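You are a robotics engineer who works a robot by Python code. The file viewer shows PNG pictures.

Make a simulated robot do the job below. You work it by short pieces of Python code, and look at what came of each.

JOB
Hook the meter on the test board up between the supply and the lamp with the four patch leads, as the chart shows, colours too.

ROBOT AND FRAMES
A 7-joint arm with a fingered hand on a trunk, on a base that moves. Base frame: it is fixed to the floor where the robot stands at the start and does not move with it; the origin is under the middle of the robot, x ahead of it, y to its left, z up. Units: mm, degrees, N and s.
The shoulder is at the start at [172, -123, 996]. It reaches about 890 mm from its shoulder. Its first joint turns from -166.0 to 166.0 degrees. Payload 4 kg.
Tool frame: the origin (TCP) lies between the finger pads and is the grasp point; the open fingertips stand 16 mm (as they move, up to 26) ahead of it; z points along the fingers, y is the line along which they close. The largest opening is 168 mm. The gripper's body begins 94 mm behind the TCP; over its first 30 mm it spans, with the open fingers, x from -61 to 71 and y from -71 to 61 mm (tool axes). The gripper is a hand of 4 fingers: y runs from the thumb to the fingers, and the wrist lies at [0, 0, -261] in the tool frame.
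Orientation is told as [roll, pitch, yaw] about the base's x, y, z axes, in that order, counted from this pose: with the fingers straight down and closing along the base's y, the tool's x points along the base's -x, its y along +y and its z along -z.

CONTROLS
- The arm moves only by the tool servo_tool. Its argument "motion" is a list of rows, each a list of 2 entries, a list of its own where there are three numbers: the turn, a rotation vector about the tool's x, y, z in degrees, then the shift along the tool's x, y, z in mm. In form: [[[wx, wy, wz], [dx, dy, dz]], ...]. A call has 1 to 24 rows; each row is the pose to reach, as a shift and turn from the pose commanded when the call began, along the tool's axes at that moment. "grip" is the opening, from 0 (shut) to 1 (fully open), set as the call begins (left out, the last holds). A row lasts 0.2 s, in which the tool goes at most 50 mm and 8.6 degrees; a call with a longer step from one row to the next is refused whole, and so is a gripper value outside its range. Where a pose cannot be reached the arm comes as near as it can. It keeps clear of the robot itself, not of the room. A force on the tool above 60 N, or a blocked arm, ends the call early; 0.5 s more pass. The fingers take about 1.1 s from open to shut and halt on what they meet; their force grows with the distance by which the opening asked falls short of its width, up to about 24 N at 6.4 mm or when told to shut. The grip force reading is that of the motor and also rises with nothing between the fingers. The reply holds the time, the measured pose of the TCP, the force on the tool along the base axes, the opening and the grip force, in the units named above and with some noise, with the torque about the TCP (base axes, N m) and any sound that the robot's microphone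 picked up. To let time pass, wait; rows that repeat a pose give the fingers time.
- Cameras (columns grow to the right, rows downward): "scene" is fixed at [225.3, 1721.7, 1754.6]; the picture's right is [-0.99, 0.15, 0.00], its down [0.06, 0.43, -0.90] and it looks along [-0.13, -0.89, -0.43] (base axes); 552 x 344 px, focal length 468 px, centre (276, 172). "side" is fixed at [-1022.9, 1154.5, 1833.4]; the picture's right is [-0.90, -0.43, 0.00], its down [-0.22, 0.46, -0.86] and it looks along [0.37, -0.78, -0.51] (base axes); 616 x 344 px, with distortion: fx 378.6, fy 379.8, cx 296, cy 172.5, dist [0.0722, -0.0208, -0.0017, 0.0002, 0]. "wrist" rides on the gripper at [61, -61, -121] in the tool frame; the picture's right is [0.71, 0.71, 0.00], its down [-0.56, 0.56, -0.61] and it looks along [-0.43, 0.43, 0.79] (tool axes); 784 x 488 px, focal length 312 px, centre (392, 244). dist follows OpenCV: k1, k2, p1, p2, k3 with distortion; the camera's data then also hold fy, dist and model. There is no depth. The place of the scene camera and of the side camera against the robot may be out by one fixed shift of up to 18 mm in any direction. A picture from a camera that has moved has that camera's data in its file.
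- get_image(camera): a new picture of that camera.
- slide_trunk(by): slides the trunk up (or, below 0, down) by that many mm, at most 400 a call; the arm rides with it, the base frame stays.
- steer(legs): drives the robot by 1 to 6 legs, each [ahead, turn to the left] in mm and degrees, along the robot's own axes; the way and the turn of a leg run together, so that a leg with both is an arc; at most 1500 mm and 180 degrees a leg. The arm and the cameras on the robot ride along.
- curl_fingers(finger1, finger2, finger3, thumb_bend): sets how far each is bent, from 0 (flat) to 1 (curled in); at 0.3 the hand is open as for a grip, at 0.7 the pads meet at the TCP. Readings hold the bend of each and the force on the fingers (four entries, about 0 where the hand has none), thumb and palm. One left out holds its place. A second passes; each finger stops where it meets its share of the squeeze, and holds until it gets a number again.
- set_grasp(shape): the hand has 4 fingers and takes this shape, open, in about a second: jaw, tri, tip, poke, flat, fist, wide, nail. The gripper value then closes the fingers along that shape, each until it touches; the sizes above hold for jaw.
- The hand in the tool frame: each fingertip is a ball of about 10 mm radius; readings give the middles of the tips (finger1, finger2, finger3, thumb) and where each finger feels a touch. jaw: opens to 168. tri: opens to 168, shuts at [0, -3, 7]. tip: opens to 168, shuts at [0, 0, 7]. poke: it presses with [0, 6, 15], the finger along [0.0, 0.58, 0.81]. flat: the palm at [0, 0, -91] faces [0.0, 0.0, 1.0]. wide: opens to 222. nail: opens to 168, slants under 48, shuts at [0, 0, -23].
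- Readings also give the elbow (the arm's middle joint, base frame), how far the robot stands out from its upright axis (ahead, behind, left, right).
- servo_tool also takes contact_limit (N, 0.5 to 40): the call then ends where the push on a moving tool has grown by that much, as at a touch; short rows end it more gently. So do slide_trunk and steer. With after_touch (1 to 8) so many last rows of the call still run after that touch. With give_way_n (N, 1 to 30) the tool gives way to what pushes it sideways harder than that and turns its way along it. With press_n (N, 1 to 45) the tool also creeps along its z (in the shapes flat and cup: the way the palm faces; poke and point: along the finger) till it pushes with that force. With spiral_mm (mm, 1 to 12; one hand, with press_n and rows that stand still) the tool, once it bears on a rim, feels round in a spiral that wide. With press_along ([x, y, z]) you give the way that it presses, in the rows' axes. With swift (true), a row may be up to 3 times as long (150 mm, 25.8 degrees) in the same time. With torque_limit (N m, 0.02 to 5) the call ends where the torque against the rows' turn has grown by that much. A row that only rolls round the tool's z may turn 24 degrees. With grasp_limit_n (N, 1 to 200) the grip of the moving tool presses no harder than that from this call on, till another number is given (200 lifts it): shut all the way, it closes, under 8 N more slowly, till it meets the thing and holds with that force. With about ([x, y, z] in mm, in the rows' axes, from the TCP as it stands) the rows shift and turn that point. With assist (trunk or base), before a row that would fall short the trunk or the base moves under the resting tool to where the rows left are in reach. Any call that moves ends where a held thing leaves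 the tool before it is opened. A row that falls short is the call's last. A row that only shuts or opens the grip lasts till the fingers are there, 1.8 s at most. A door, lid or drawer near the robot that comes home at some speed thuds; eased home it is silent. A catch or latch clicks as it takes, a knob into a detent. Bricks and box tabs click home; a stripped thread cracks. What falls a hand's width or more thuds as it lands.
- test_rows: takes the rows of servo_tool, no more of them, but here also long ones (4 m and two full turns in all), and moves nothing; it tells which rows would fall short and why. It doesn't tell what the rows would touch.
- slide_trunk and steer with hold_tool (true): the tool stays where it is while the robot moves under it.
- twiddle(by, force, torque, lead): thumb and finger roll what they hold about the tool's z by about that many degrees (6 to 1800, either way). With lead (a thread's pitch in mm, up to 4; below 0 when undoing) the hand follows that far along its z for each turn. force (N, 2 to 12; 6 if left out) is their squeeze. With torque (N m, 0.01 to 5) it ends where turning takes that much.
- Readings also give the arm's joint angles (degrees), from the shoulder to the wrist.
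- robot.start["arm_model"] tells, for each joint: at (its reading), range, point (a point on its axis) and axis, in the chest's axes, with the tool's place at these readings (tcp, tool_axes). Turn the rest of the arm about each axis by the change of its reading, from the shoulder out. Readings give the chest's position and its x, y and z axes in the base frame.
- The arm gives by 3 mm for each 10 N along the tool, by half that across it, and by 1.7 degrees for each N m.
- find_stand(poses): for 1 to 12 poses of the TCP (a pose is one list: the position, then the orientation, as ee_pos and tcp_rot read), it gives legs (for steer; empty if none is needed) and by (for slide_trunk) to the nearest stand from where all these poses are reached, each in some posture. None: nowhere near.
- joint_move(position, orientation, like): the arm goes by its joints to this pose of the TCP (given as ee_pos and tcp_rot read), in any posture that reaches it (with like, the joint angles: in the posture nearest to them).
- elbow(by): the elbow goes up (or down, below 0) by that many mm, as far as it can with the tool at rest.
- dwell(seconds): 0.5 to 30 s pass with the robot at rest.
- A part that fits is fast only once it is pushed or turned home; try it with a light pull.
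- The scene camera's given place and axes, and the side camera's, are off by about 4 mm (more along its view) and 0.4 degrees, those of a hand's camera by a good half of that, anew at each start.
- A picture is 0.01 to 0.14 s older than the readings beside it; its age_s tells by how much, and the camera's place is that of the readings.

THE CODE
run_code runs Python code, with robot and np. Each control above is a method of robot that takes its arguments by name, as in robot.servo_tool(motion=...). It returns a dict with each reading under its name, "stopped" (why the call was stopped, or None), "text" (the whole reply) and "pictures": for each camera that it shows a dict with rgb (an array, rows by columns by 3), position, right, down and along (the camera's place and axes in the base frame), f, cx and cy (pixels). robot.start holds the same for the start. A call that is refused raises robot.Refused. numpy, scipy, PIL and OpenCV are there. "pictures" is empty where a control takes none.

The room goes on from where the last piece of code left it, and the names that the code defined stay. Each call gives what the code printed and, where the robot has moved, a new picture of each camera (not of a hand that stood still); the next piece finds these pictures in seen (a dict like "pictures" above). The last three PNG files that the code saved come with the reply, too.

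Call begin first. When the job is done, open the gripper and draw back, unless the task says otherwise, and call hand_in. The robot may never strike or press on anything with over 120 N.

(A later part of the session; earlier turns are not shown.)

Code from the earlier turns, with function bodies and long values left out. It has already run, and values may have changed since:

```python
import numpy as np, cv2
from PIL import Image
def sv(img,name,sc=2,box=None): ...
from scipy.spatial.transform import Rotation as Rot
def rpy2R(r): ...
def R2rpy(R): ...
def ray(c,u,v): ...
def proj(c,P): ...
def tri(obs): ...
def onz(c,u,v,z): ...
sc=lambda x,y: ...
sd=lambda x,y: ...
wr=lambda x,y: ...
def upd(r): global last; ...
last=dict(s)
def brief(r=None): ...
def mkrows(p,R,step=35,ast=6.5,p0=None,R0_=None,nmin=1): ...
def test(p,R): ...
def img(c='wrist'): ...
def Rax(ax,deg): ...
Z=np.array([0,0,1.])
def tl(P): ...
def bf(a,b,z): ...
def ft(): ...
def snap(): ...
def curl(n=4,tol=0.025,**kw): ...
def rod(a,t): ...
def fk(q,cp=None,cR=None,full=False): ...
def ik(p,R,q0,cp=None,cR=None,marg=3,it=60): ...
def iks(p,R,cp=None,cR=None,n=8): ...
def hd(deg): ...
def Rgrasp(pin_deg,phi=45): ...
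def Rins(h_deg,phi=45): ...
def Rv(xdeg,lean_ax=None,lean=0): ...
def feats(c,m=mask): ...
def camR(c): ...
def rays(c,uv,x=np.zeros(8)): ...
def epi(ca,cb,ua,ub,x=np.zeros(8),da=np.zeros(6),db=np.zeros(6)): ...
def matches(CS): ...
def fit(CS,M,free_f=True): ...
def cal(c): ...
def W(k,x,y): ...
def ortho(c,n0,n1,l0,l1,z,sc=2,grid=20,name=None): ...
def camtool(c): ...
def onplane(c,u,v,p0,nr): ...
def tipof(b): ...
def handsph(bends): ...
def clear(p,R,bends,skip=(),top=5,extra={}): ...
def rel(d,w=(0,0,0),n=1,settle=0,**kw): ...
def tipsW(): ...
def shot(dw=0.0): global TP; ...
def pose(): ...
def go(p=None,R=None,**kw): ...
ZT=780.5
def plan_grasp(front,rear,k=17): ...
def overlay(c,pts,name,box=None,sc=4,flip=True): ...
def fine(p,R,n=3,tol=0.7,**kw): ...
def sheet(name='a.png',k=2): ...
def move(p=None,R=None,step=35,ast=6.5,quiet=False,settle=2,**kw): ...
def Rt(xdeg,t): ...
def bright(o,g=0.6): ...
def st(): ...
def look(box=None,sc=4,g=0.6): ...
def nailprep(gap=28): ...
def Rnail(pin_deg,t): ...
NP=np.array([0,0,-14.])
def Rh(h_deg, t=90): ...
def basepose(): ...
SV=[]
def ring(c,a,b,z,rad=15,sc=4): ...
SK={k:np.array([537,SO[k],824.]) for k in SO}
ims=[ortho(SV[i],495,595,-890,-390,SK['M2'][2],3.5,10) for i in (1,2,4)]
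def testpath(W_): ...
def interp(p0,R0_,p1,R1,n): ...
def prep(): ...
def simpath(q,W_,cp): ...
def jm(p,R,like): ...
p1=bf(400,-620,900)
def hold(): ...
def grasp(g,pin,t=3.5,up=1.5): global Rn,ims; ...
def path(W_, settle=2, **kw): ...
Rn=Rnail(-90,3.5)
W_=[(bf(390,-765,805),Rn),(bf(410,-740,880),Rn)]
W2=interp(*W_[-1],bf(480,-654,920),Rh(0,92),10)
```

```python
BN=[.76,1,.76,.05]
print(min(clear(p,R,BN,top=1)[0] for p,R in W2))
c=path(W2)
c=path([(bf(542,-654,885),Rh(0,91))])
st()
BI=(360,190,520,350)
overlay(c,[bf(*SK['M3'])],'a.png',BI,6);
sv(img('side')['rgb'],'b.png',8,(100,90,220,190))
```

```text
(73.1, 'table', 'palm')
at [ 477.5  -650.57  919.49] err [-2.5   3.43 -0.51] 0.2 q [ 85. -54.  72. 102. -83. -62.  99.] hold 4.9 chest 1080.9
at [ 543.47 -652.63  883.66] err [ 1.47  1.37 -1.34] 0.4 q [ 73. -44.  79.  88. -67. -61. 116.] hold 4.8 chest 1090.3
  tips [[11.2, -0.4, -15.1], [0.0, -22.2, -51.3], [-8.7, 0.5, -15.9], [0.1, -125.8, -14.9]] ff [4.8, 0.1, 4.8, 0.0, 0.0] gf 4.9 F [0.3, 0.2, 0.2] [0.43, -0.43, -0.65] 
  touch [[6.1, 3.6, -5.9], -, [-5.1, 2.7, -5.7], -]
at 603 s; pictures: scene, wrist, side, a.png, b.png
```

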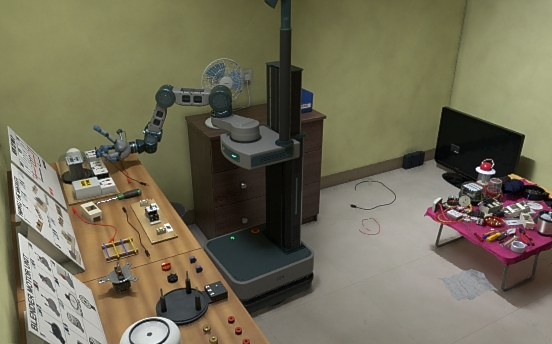

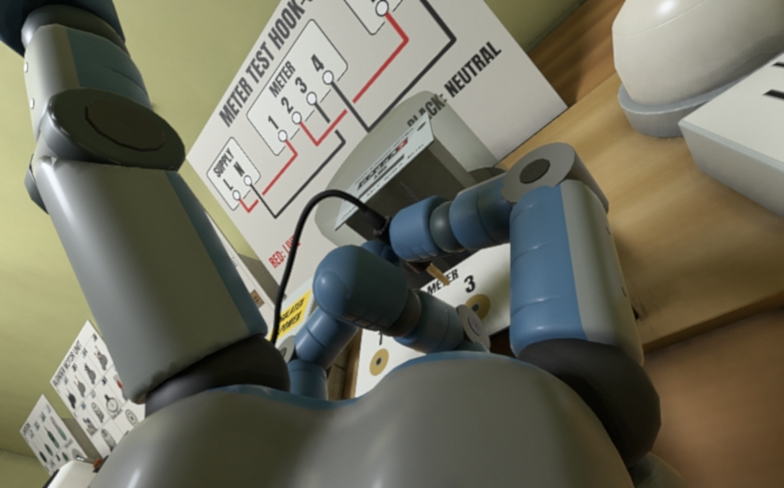

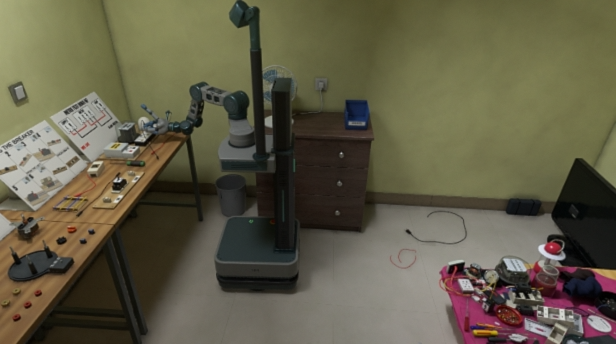

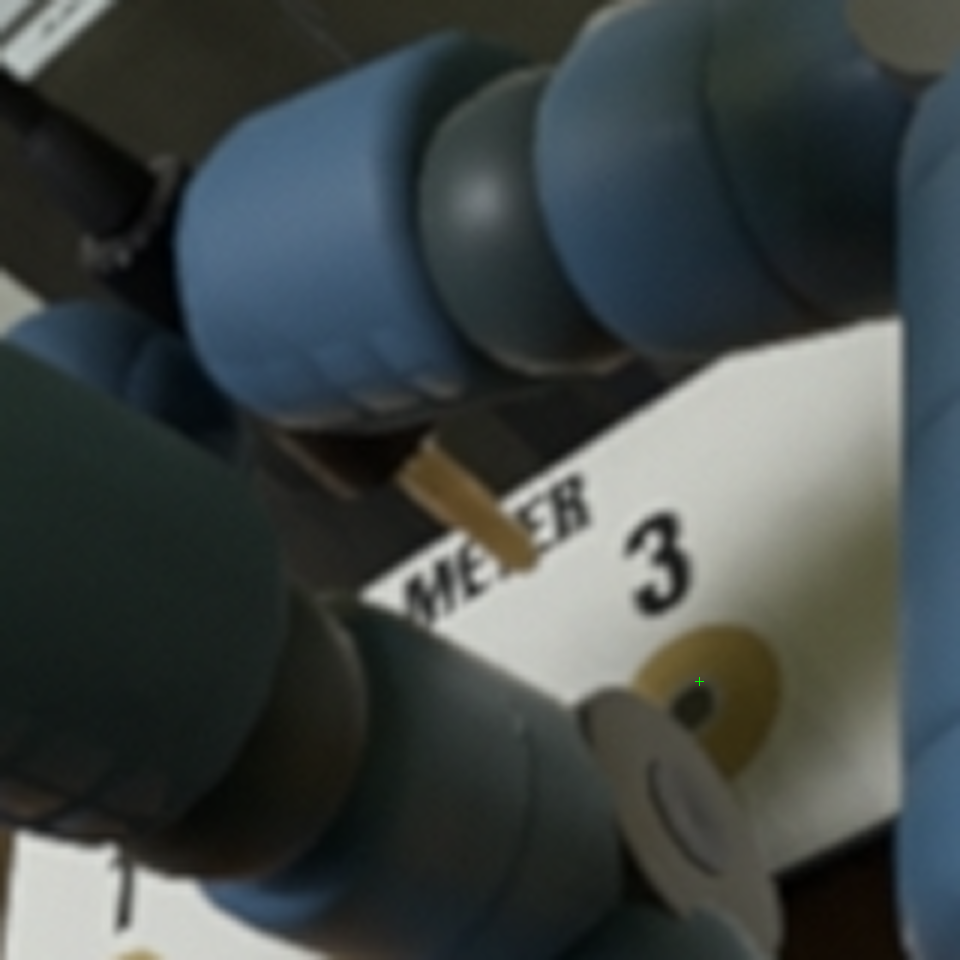

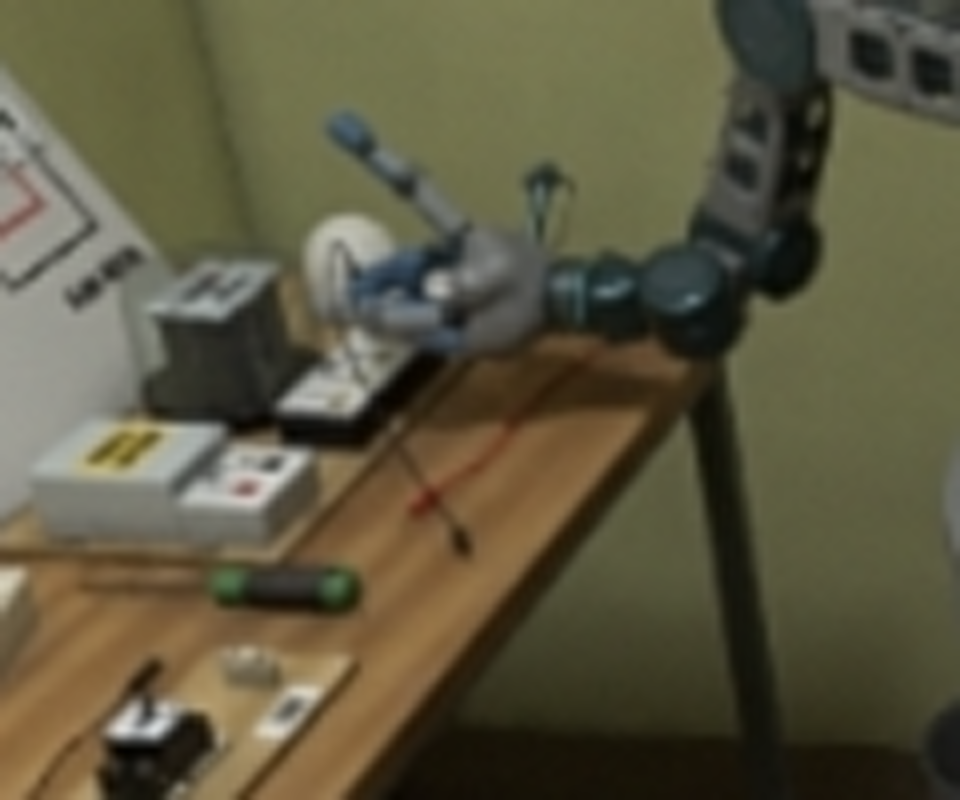

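```python
CT=camtool(c)
def px(x,y,box=None,sc=6):
    box=box or BI;return box[0]+(x+.5)/sc-.5,box[1]+(y+.5)/sc-.5
for x0 in(-0.5,0.5,1.5):
    T=onplane(CT,*px(530,566),[x0,0,0],[1,0,0]);B=onplane(CT,*px(135,210),[x0,0,0],[1,0,0]);d=T-B
    print(x0,T,B,np.linalg.norm(d),np.degrees(np.arctan2(d[2],d[1])))
H=onz(cal(c),*px(695,707),823.4);print(tl(H),SK['M3'])
# reference: plug dimensions from a plug lying on the table
o=ortho(SV[1],420,465,-530,-445,ZT+5.5,12,5);o2=ortho(SV[4],420,465,-530,-445,ZT+5.5,12,5);ims=[o,o2];sheet(k=1)
```

```text
-0.5 [-0.5  38.58 -8.61] [-0.5  -8.94 -3.13] 47.83189509463229 -6.568333208762664
0.5 [  0.5   36.91 -10.48] [ 0.5  -9.83 -5.1 ] 47.053280510351556 -6.568333208762651
1.5 [  1.5   35.24 -12.36] [  1.5  -10.73  -7.06] 46.27466592607083 -6.568333208762653
[ 532.57 -653.22  823.4 ] [ 535.03 -654.2   823.4 ]
at 603 s; pictures: a.png
```

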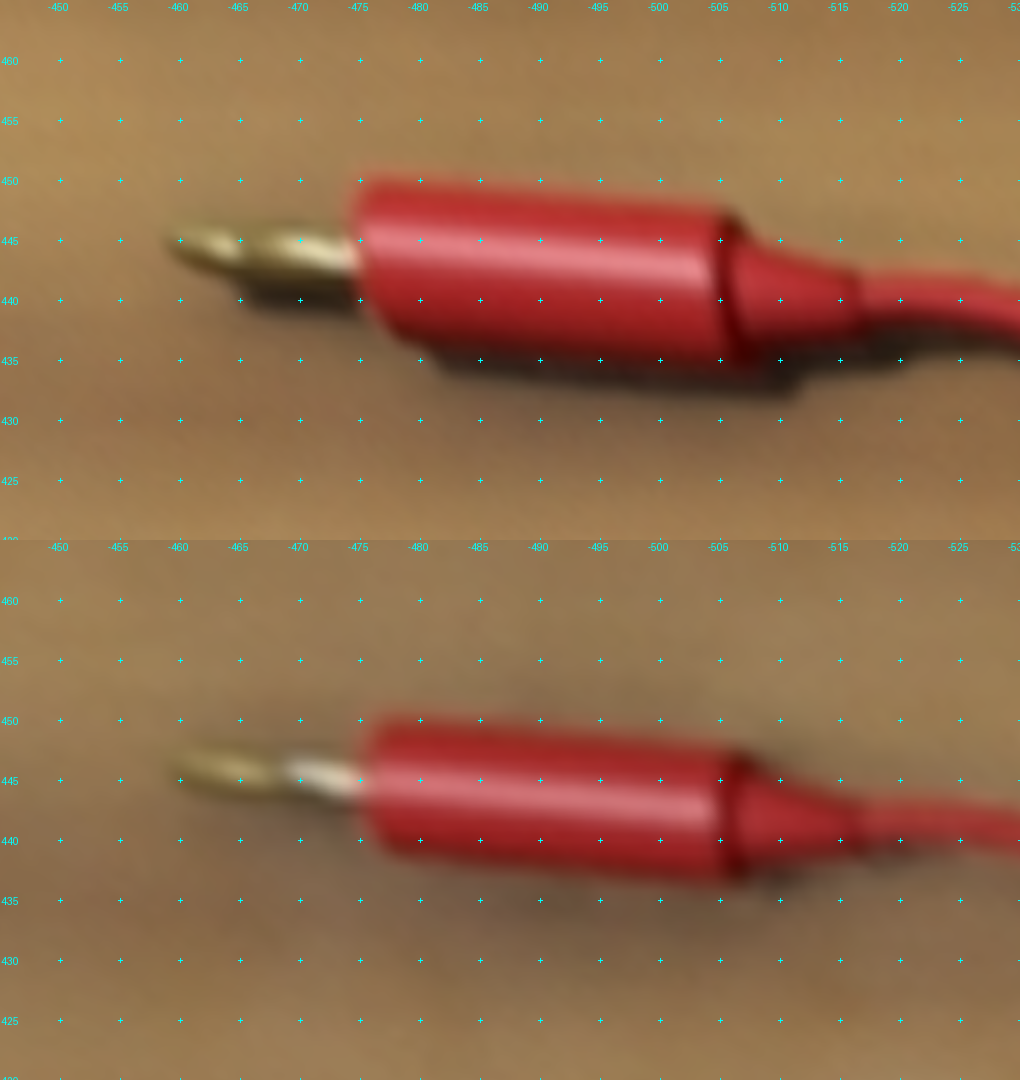

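```python
T=np.array([0.2,37.4,-9.9])
def aim(H,T,R,dz,**kw):
    return fine(H+dz*Z-R@T,R,**kw)
def view(c,H,T,name='a.png',sc=10,w=45):
    global BI
    tip=c['tp']+c['tR']@T;u,v=proj(cal(c),tip);BI=(int(u)-w,int(v)-w,int(u)+w,int(v)+w)
    o=overlay(c,[H,tip,np.r_[tip[:2],H[2]]],None,BI,sc)
    if name:Image.fromarray(o).save(name)
    print('tip-H',tl(tip-H),'BI',BI);return o
Ri=Rh(0,94)
c=aim(H,T,Ri,6);st();view(c,H,T);
```

```text
at [ 539.65 -653.45  867.28] err [-0.18 -0.43 -0.12] F [0.3, -0.1, 0.2] q [ 75. -46.  87.  79. -71. -62. 113.] 
  tips [[11.2, -0.4, -15.1], [0.0, -22.2, -51.3], [-8.7, 0.5, -15.9], [0.1, -125.8, -14.9]] ff [4.7, 0.1, 4.7, 0.1, 0.0] gf 5.0 F [0.3, -0.1, 0.2] [0.34, 0.17, -0.43] 
  touch [[6.1, 3.4, -6.5], -, [-5.2, 2.2, -5.7], -]
tip-H [-0.28 -0.46  5.9 ] BI (402, 238, 492, 328)
at 606 s; pictures: scene, wrist, side, a.png
```

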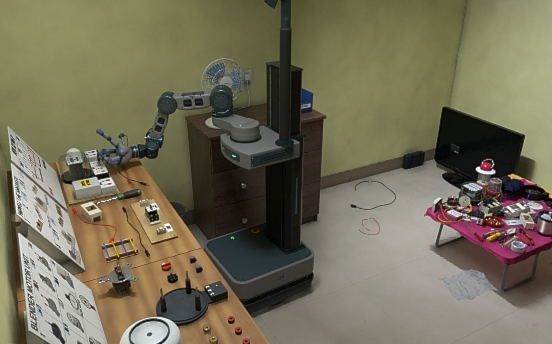

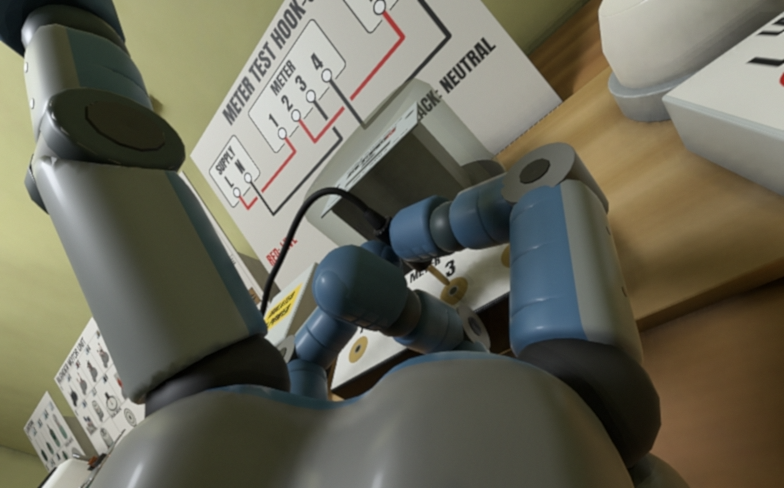

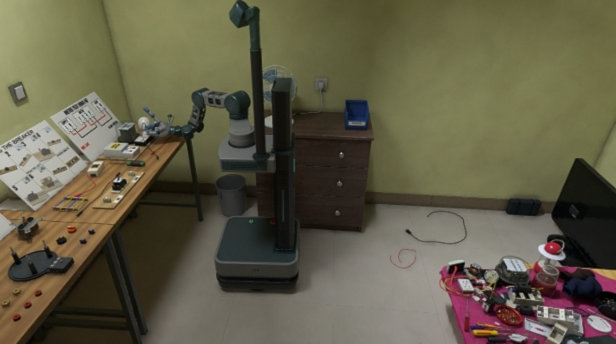

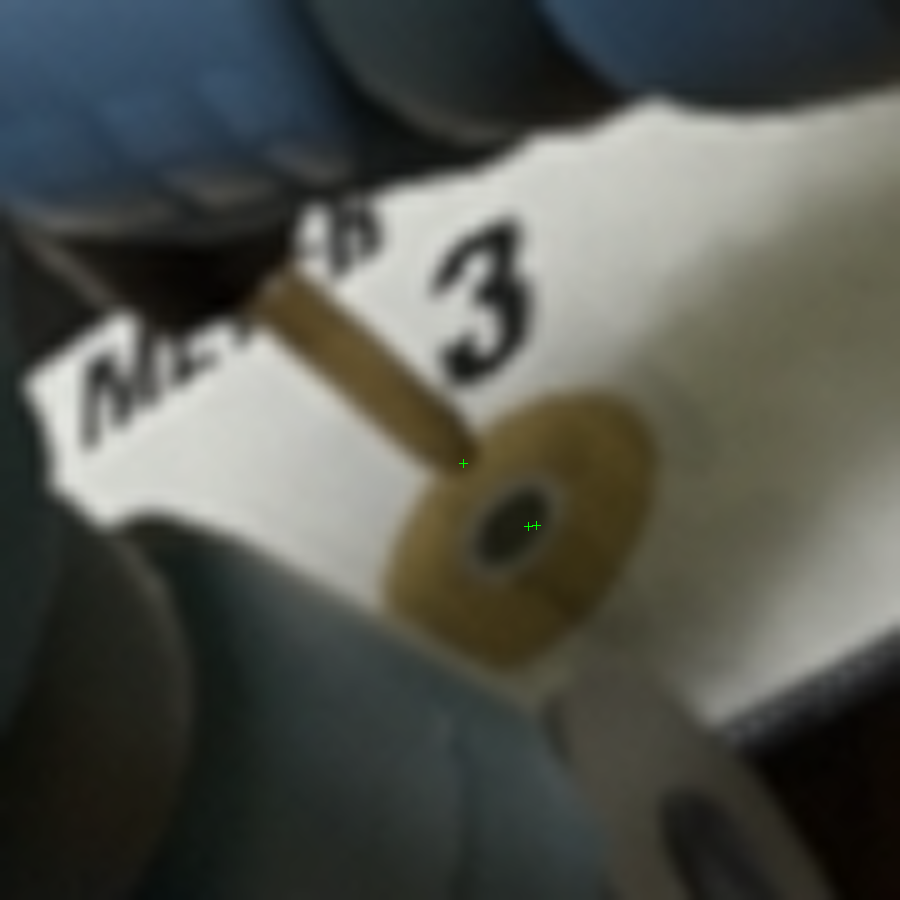

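```python
H=onz(cal(c),*px(513,527,BI,10),823.4);T=onplane(CT,*px(469,465,BI,10),[0.3,0,0],[1,0,0]);print(tl(H),T)
c=aim(H,T,Ri,3,tol=0.5,n=5);ims=[view(c,H,T,None,8)]
r=rel(-10*Z,n=20,contact_limit=2.5);c=shot();print(r['stopped'],r['text'][-200:]);st();ims.append(view(c,H,T,None,8));sheet()
```

```text
[ 533.15 -652.29  823.4 ] [ 0.3  37.74 -9.86]
at [ 540.3  -652.29  863.32] err [-0.06 -0.29 -1.41] F [-1.5, -0.7, -0.4] q [ 75. -46.  87.  79. -71. -62. 113.] 
tip-H [-0.19 -0.36  1.62] BI (403, 239, 493, 329)
stopped in row 9: the force on the tool changed by as much as was asked; the commanded pose now lies on the row's line, as far along as the tool got .0], [-0.395, 0.9187, 0.0001], [0.0, -0.0001, 1.0]]
stopped in row 9: the force on the tool changed by as much as was asked; the commanded pose now lies on the row's line, as far along as the tool got
  tips [[9.9, -0.5, -12.8], [0.0, -24.1, -52.2], [-9.4, 0.0, -12.4], [0.1, -125.8, -14.9]] ff [5.0, 0.0, 5.2, 0.1, 0.0] gf 5.3 F [-0.6, 0.5, 0.8] None 
  touch [[6.0, 2.4, -2.3], -, [-5.1, 1.4, -3.4], -]
tip-H [0.2  1.06 0.92] BI (403, 239, 493, 329)
at 612 s; pictures: scene, wrist, side, a.png
```

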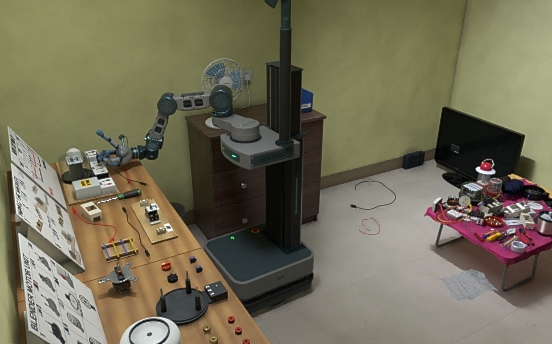

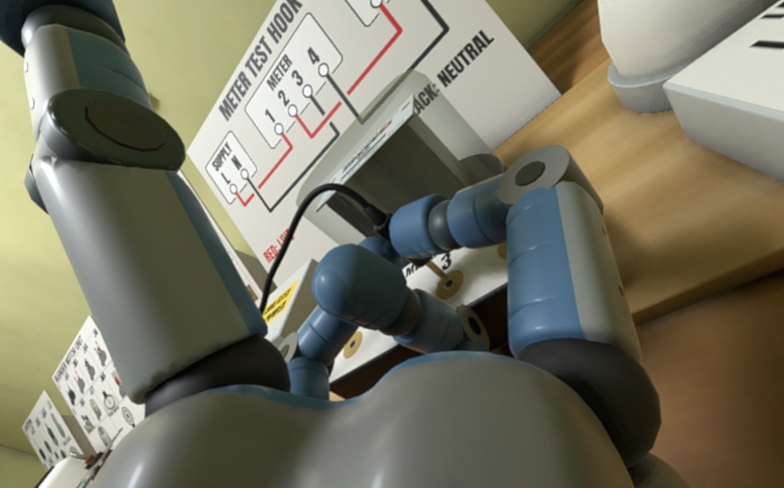

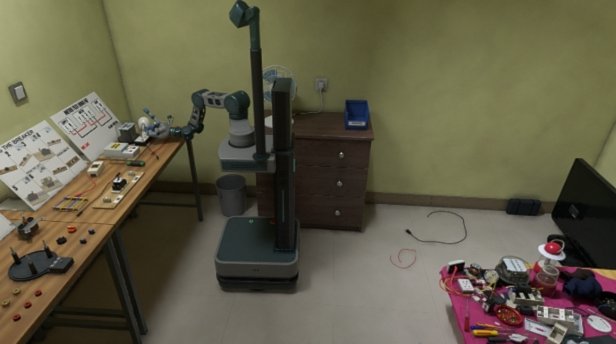

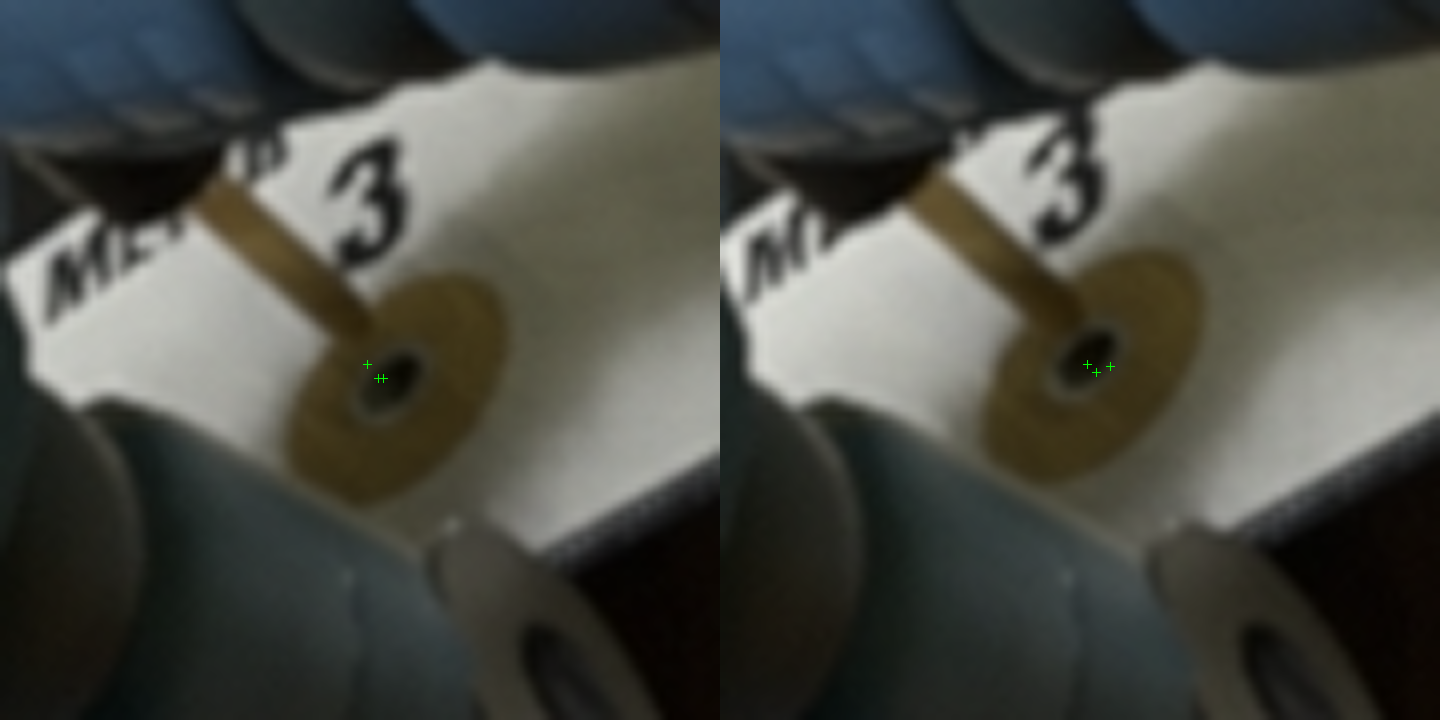

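```python
c=shot()
sv(c['rgb'],'a.png',2)
st()
print(last['text'])
```

```text
  tips [[9.9, -0.5, -12.8], [0.0, -24.1, -52.2], [-9.4, 0.0, -12.4], [0.1, -125.8, -14.9]] ff [5.0, 0.0, 5.2, 0.1, 0.0] gf 5.3 F [-0.6, 0.5, 0.8] None 
  touch [[6.0, 2.4, -2.3], -, [-5.1, 1.4, -3.4], -]
clock: 612.1
ee_pos: [737.5, -414.6, 862.4]
tcp_rot: [-93.9, 0.0, 111.3]
wrist_force: [-0.6, 0.5, 0.8]
ft_torque: [-0.01, 0.0, 0.04]
finger_gap: 111.6
gripper_force: 5.3
shape: fingers
bend: [0.74, 1.0, 0.75, 0.0]
finger forces: [5.0, 0.0, 5.2, 0.1, 0.0, 0.0]
fingertips: [[9.9, -0.5, -12.8], [0.0, -24.1, -52.2], [-9.4, 0.0, -12.4], [0.1, -125.8, -14.9]]
touch: [[6.0, 2.4, -2.3], -, [-5.1, 1.4, -3.4], -]
joint angles: [74.5, -45.8, 87.7, 78.2, -71.1, -61.7, 113.1]
elbow: [397.0, -569.0, 1062.8]
joints allow a turn about the tool's z of: [70.0, -340.0]
trunk travel left (down, up): [-575.0, 15.0]
robot x, y, heading: [-27.6, -440.8, 23.1]
stands out: [711.0, 255.0, 267.0, 389.0]
chest position: [-24.1, -439.8, 1090.3]
chest axes: [[0.9187, 0.395, 0.0], [-0.395, 0.9187, 0.0001], [0.0, -0.0001, 1.0]]
stopped in row 9: the force on the tool changed by as much as was asked; the commanded pose now lies on the row's line, as far along as the tool got
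at 612 s; pictures: a.png
```

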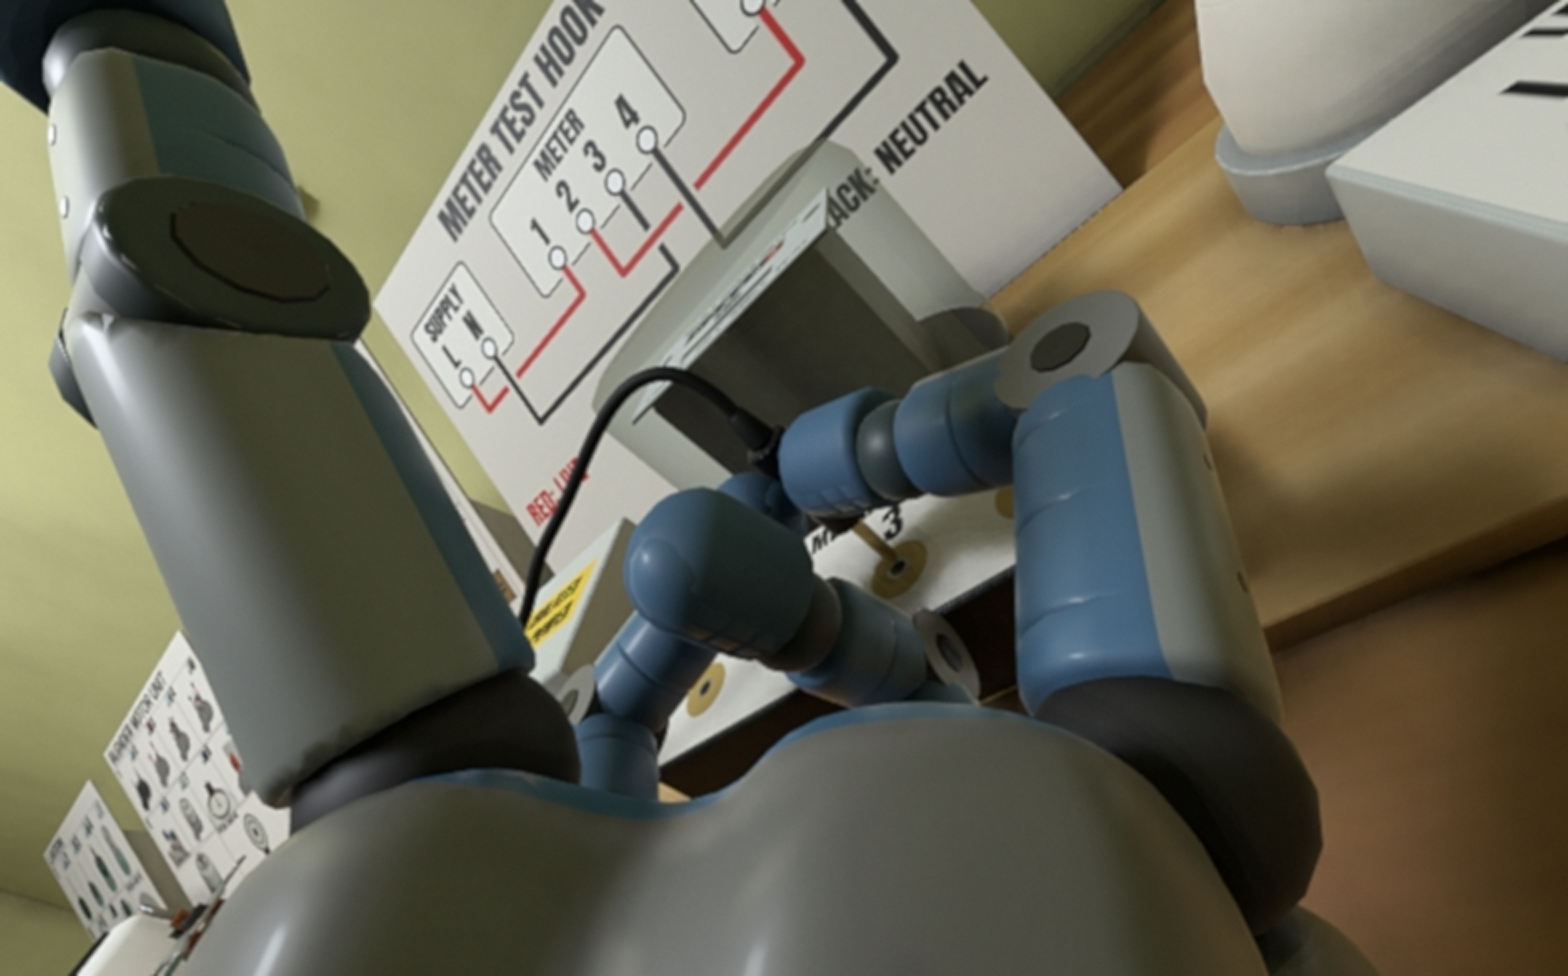

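```python
o=view(c,H,T,None,sc=14,w=35)
Image.fromarray(bright(o,0.7)).save('a.png')
print(tl(c['tp']))
ct=camtool(c);print(ct['position'])
```

```text
tip-H [0.2  1.06 0.92] BI (413, 249, 483, 319)
[ 540.71 -650.93  862.62]
[  60.93  -64.   -123.82]
at 612 s; pictures: a.png
```

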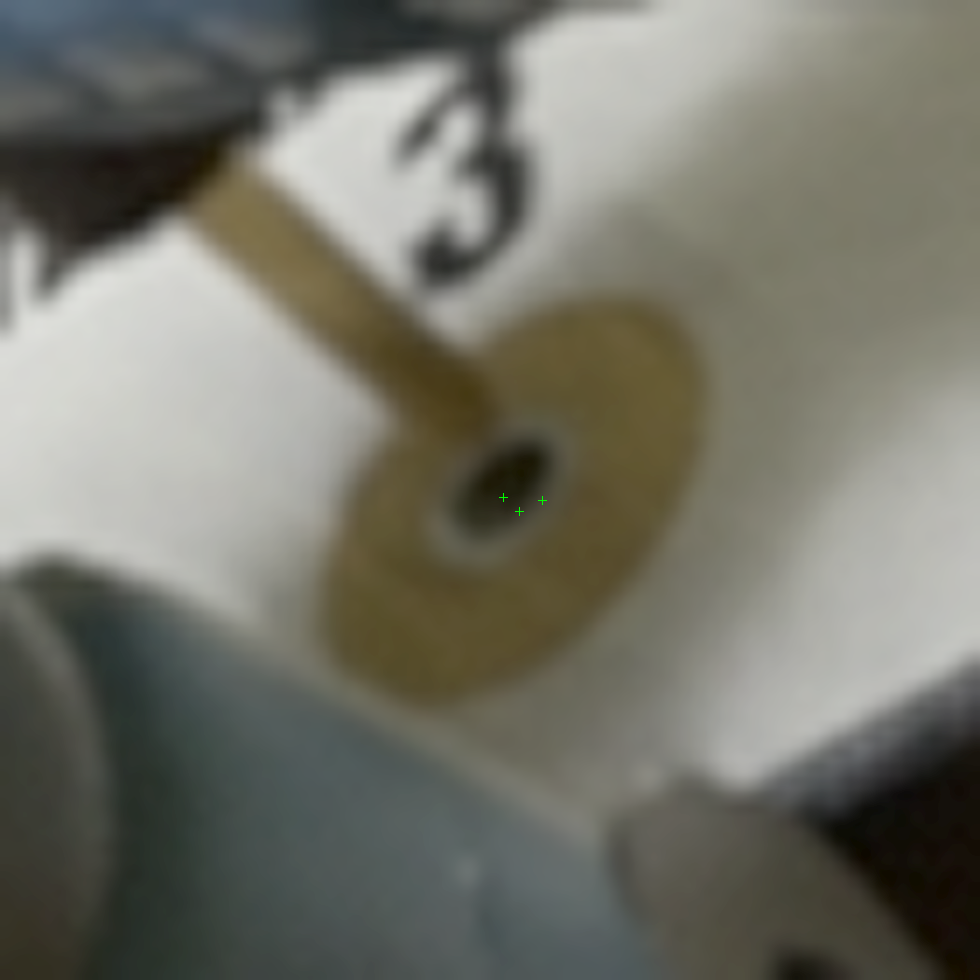

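```python
cc=cal(c)
tipP=onz(cc,*px(458,402,BI,14),823.4);holeP=onz(cc,*px(505,490,BI,14),823.4)
print(tl(tipP),tl(holeP),tl(holeP-tipP))
print('tip in tool',c['tR'].T@(tipP-c['tp']))
ct=camtool(c)
for (x,y) in [(458,402),(212,188)]:
    print(onplane(ct,*px(x,y,BI,14),[0.3,0,0],[1,0,0]))
o=ortho(c,515,555,-672,-632,823.4,20,5)
Image.fromarray(bright(o,0.7)).save('a.png')
```

```text
[ 540.89 -649.26  823.4 ] [ 534.82 -650.78  823.4 ] [-6.08 -1.52  0.  ]
tip in tool [-1.65 39.15 -2.39]
[ 0.3  35.94 -6.17]
[ 0.3  22.19 -5.18]
at 612 s; pictures: a.png
```

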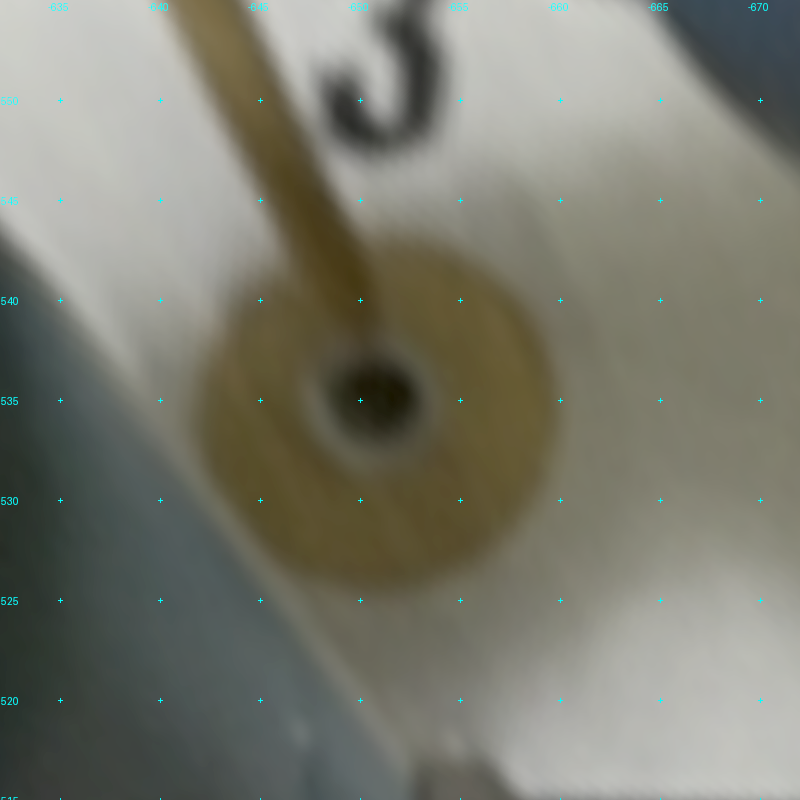

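```python
def mf():
    return last.get('mean force')
def crop(c,box,sc=10,g=0.7):
    return bright(cv2.resize(np.ascontiguousarray(c['rgb'][box[1]:box[3],box[0]:box[2]]),None,fx=sc,fy=sc,interpolation=cv2.INTER_CUBIC),g)
ims=[]
BI=(413,249,483,319)
upd(robot.dwell(seconds=0.6));c=shot();print(tl(c['tp']),mf());ims.append(crop(c,BI))
for i in range(3):
    rel(-0.8*Z,n=1,settle=4);c=shot();print(tl(c['tp']),mf(),last['finger forces'][:3],last['fingertips'][0]);ims.append(crop(c,BI))
    if mf()[2]>2.0:break
sheet(k=2)
```

```text
[ 540.72 -650.93  862.66] [-0.21, 0.32, 0.27]
[ 540.75 -651.02  862.52] [-0.09, 0.22, 2.31] [4.9, 0.2, 5.1] [9.9, -0.5, -12.8]
at 614 s; pictures: scene, wrist, side, a.png
```

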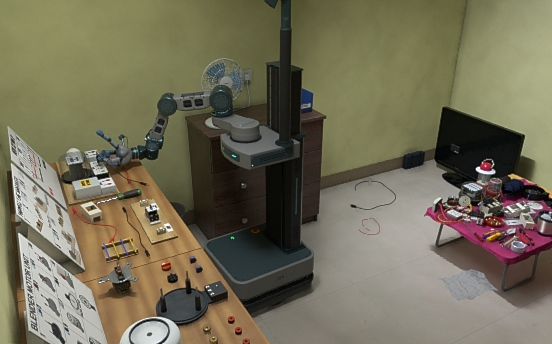

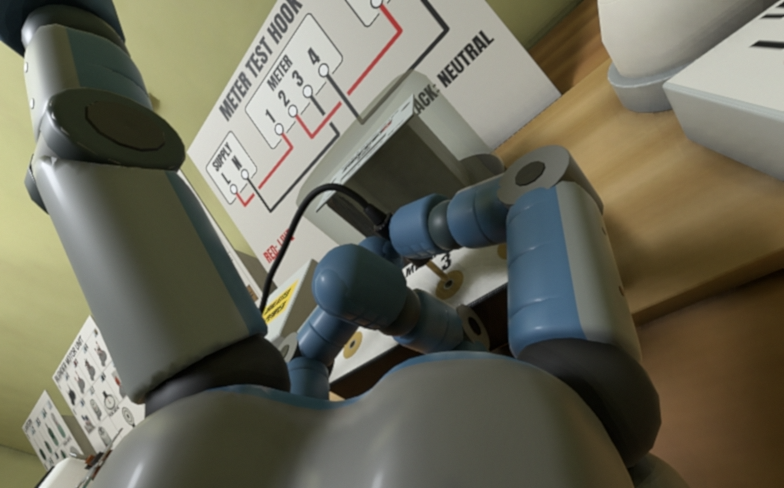

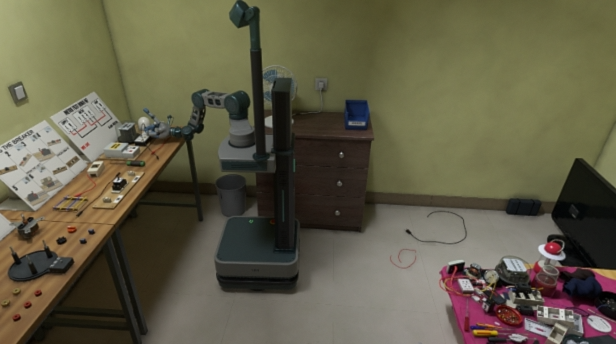

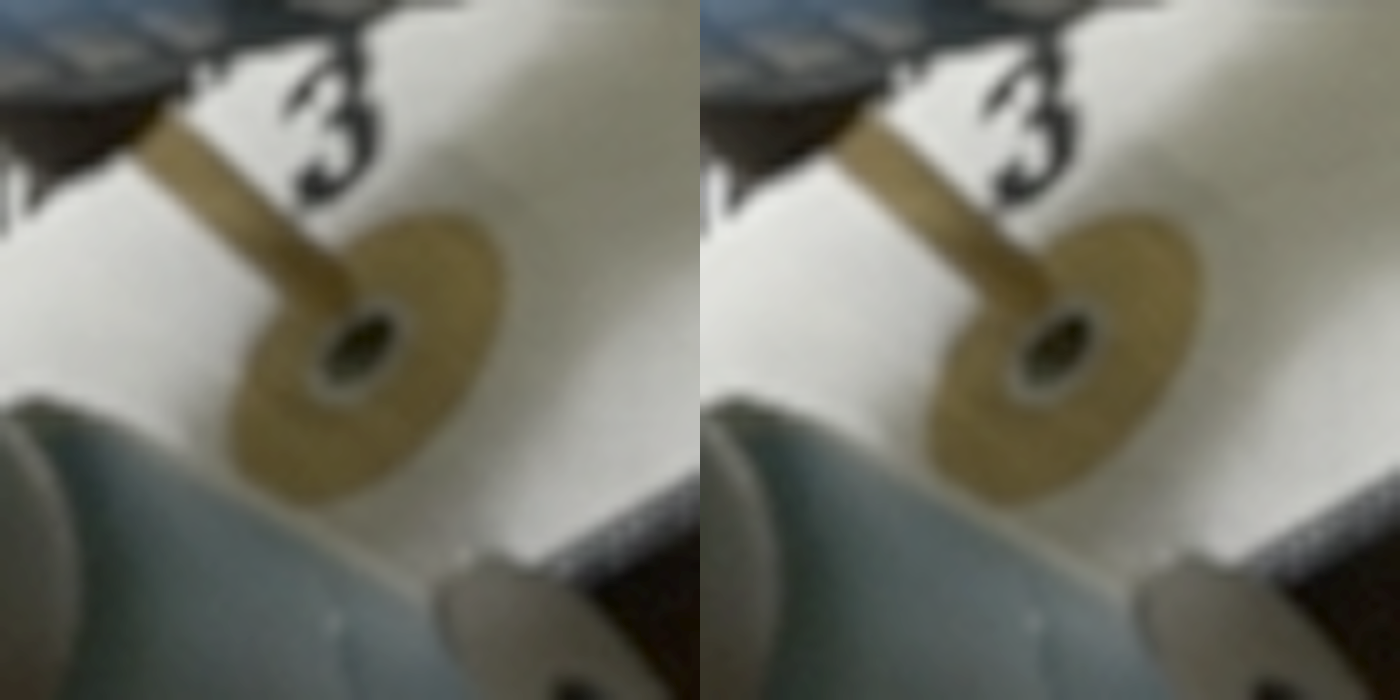

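```python
st()
p0=c['tp'].copy()
ims=[]
rel(3.0*Z,n=1,settle=2);c=shot();print(tl(c['tp']-p0),mf());ims.append(crop(c,BI))
tgt=p0+bf(-5.8,-1.4,2.0)
rel(tgt-c['tp'],n=2,settle=3);c=shot();print(tl(c['tp']-p0),mf());ims.append(crop(c,BI))
sheet(k=2)
```

```text
tips [[9.9, -0.5, -12.8], [0.0, -24.1, -52.2], [-9.4, 0.0, -12.4], [0.1, -125.8, -14.9]] ff [4.9, 0.2, 5.1, 0.0, 0.0] gf 5.1 F [-0.7, 0.2, 3.1] [-0.09, 0.22, 2.31] 
  touch [[5.6, 1.9, -3.5], -, [-4.9, 1.6, -3.2], -]
[-0.59 -0.1  -0.13] [-0.24, -0.22, -0.44]
[-5.75 -2.43  2.94] [-0.13, -0.17, -0.06]
at 616 s; pictures: scene, wrist, side, a.png
```

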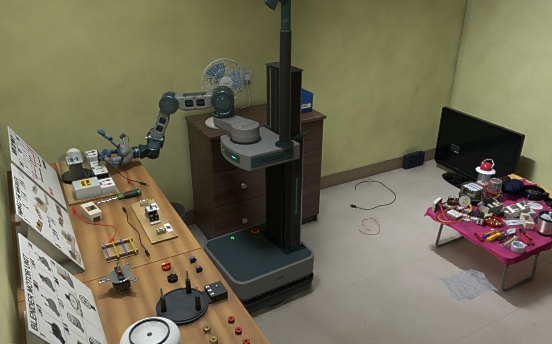

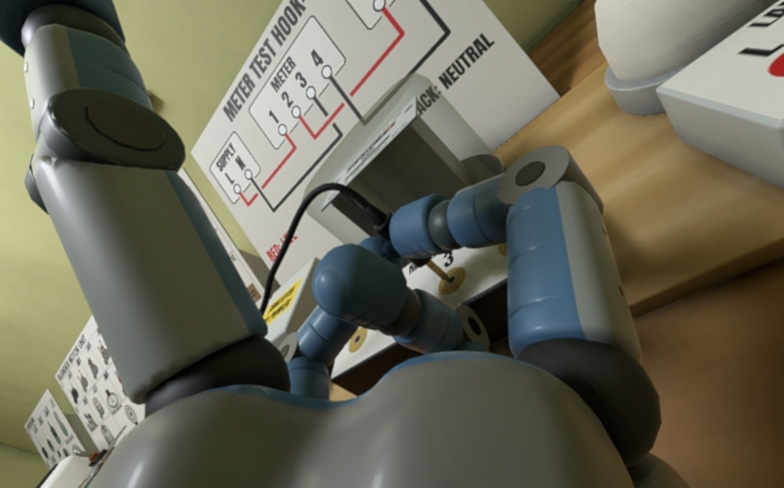

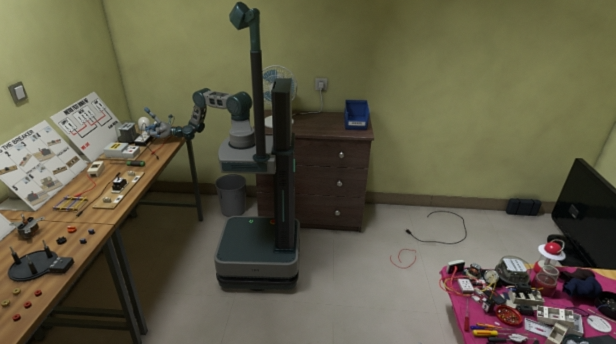

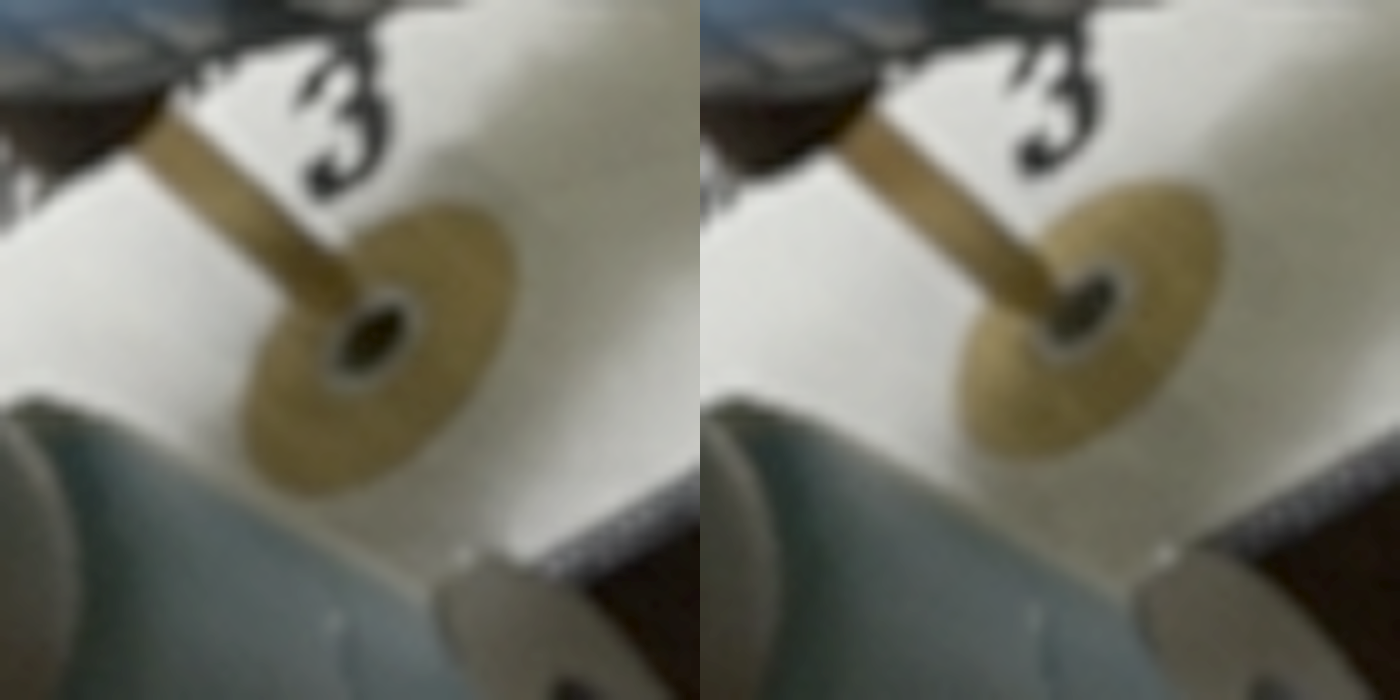

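```python
T=np.array([-1.65,39.15,-2.39])
Hh=onz(cal(c),*px(385,305,BI,10),823.4)
tip=c['tp']+c['tR']@T
print(tl(Hh),tl(tip),tl(Hh-tip))
print(np.degrees(Rot.from_matrix(c['tR']@Ri.T).as_rotvec()))
d=Hh-tip;d[2]=0
ims=[]
r=rel(d*1.0-1.5*Z,n=2,settle=3);c=shot();print(tl(c['tp']-p0),mf());ims.append(crop(c,BI))
r=rel(-5*Z,n=10,contact_limit=2.5);c=shot();print(tl(c['tp']-p0),last['wrist_force'],r['stopped']);ims.append(crop(c,BI))
st()
sheet(k=2)
```

```text
[ 534.96 -653.37  823.4 ] [ 535.28 -651.75  826.24] [-0.33 -1.62 -2.84]
[0.03 0.12 0.19]
[-7.04 -3.9   0.42] [-0.04, 0.07, -0.15]
[-7.3  -5.08 -0.39] [-0.1, 0.2, 0.6] stopped in row 8: the force on the tool changed by as much as was asked; the commanded pose now lies on the row's line, as far along as the tool got
  tips [[9.9, -0.5, -12.8], [0.0, -24.1, -52.2], [-9.4, 0.0, -12.4], [0.1, -125.8, -14.9]] ff [5.2, 0.1, 5.2, 0.0, 0.0] gf 5.0 F [-0.1, 0.2, 0.6] None 
  touch [[5.1, 2.5, -2.3], -, [-4.9, 0.8, -2.7], -]
at 619 s; pictures: scene, wrist, side, a.png
```

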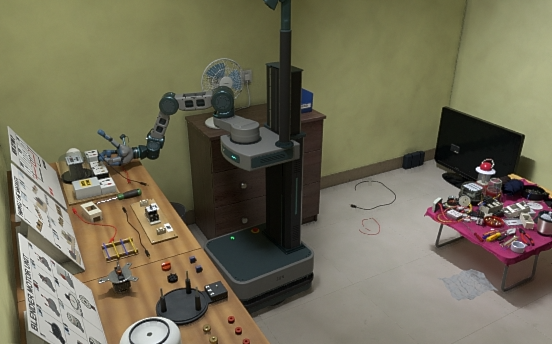

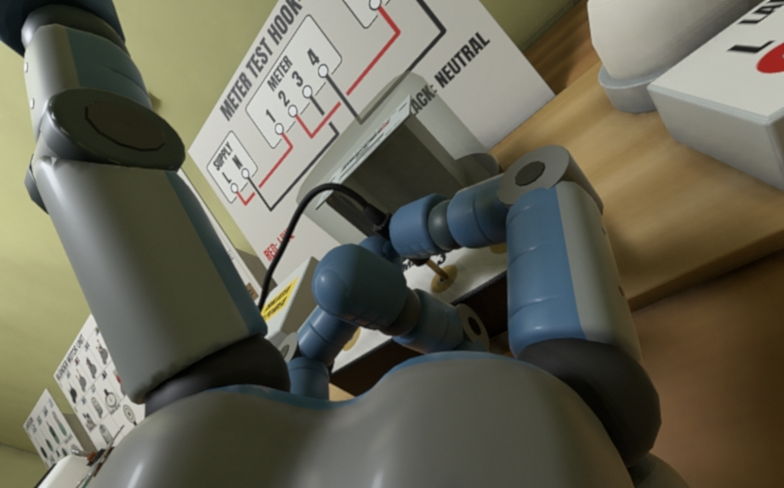

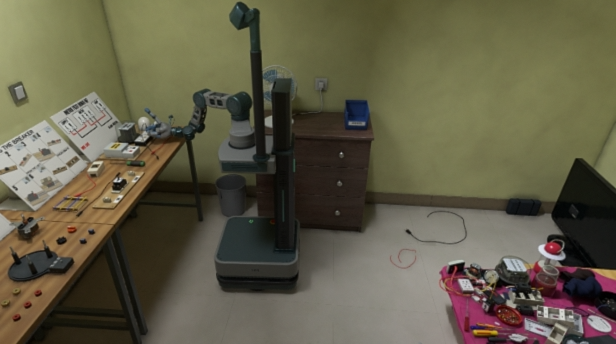

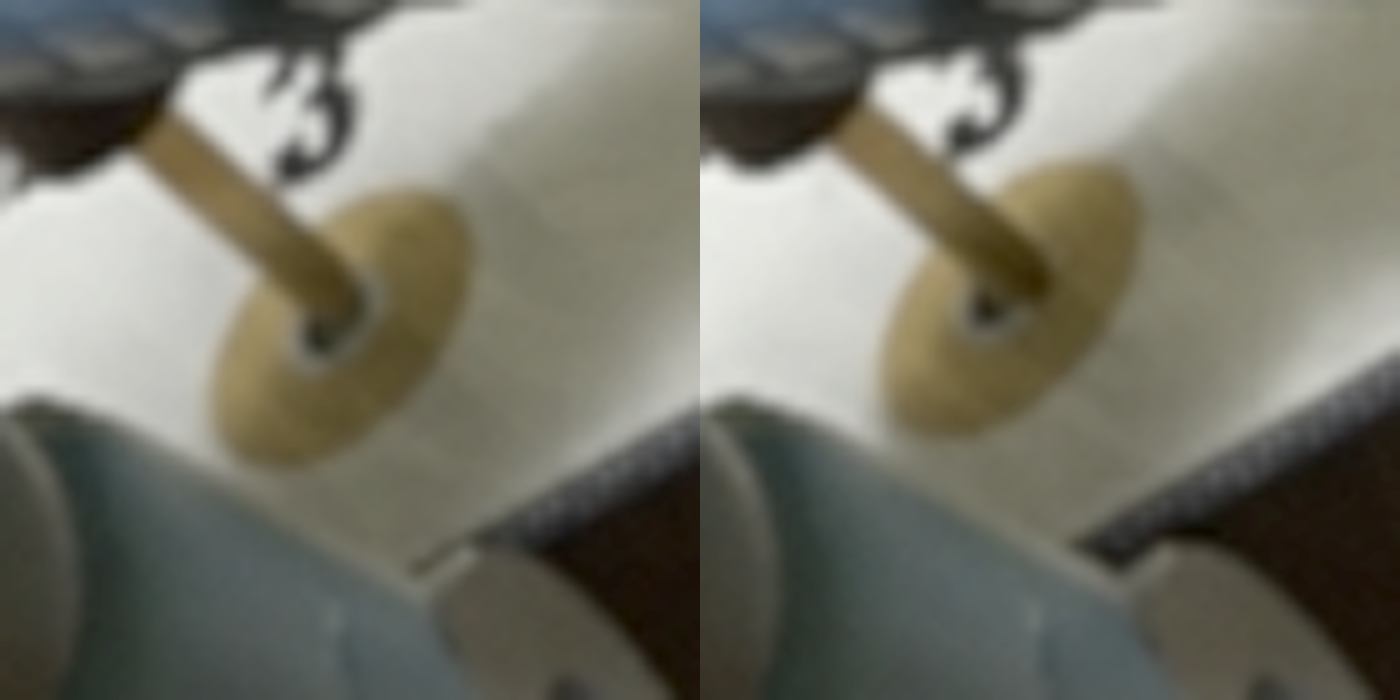

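```python
def off(c,tipxy,holexy,box,sc=10):
    cc=cal(c);a=onz(cc,*px(*tipxy,box,sc),823.4);b=onz(cc,*px(*holexy,box,sc),823.4)
    print('tip',tl(a),'hole',tl(b),'d',tl(b-a),'T',(c['tR'].T@(a-c['tp'])).round(1));return b-a
d=off(c,(325,275),(309,297),BI)
ims=[]
for i in range(2):
    r=rel(d*0.6,n=2,settle=3);c=shot();print(tl(c['tp']-p0),mf());ims.append(crop(c,BI))
sheet(k=2)
```

```text
tip [ 534.   -654.74  823.4 ] hole [ 533.15 -653.54  823.4 ] d [-0.85  1.2   0.  ] T [-1.3 38.7 -2. ]
[-7.29 -5.06 -0.35] [-0.31, 0.14, 0.32]
[-6.11 -3.76 -1.61] [-0.07, 0.01, -0.22]
at 621 s; pictures: scene, wrist, side, a.png
```

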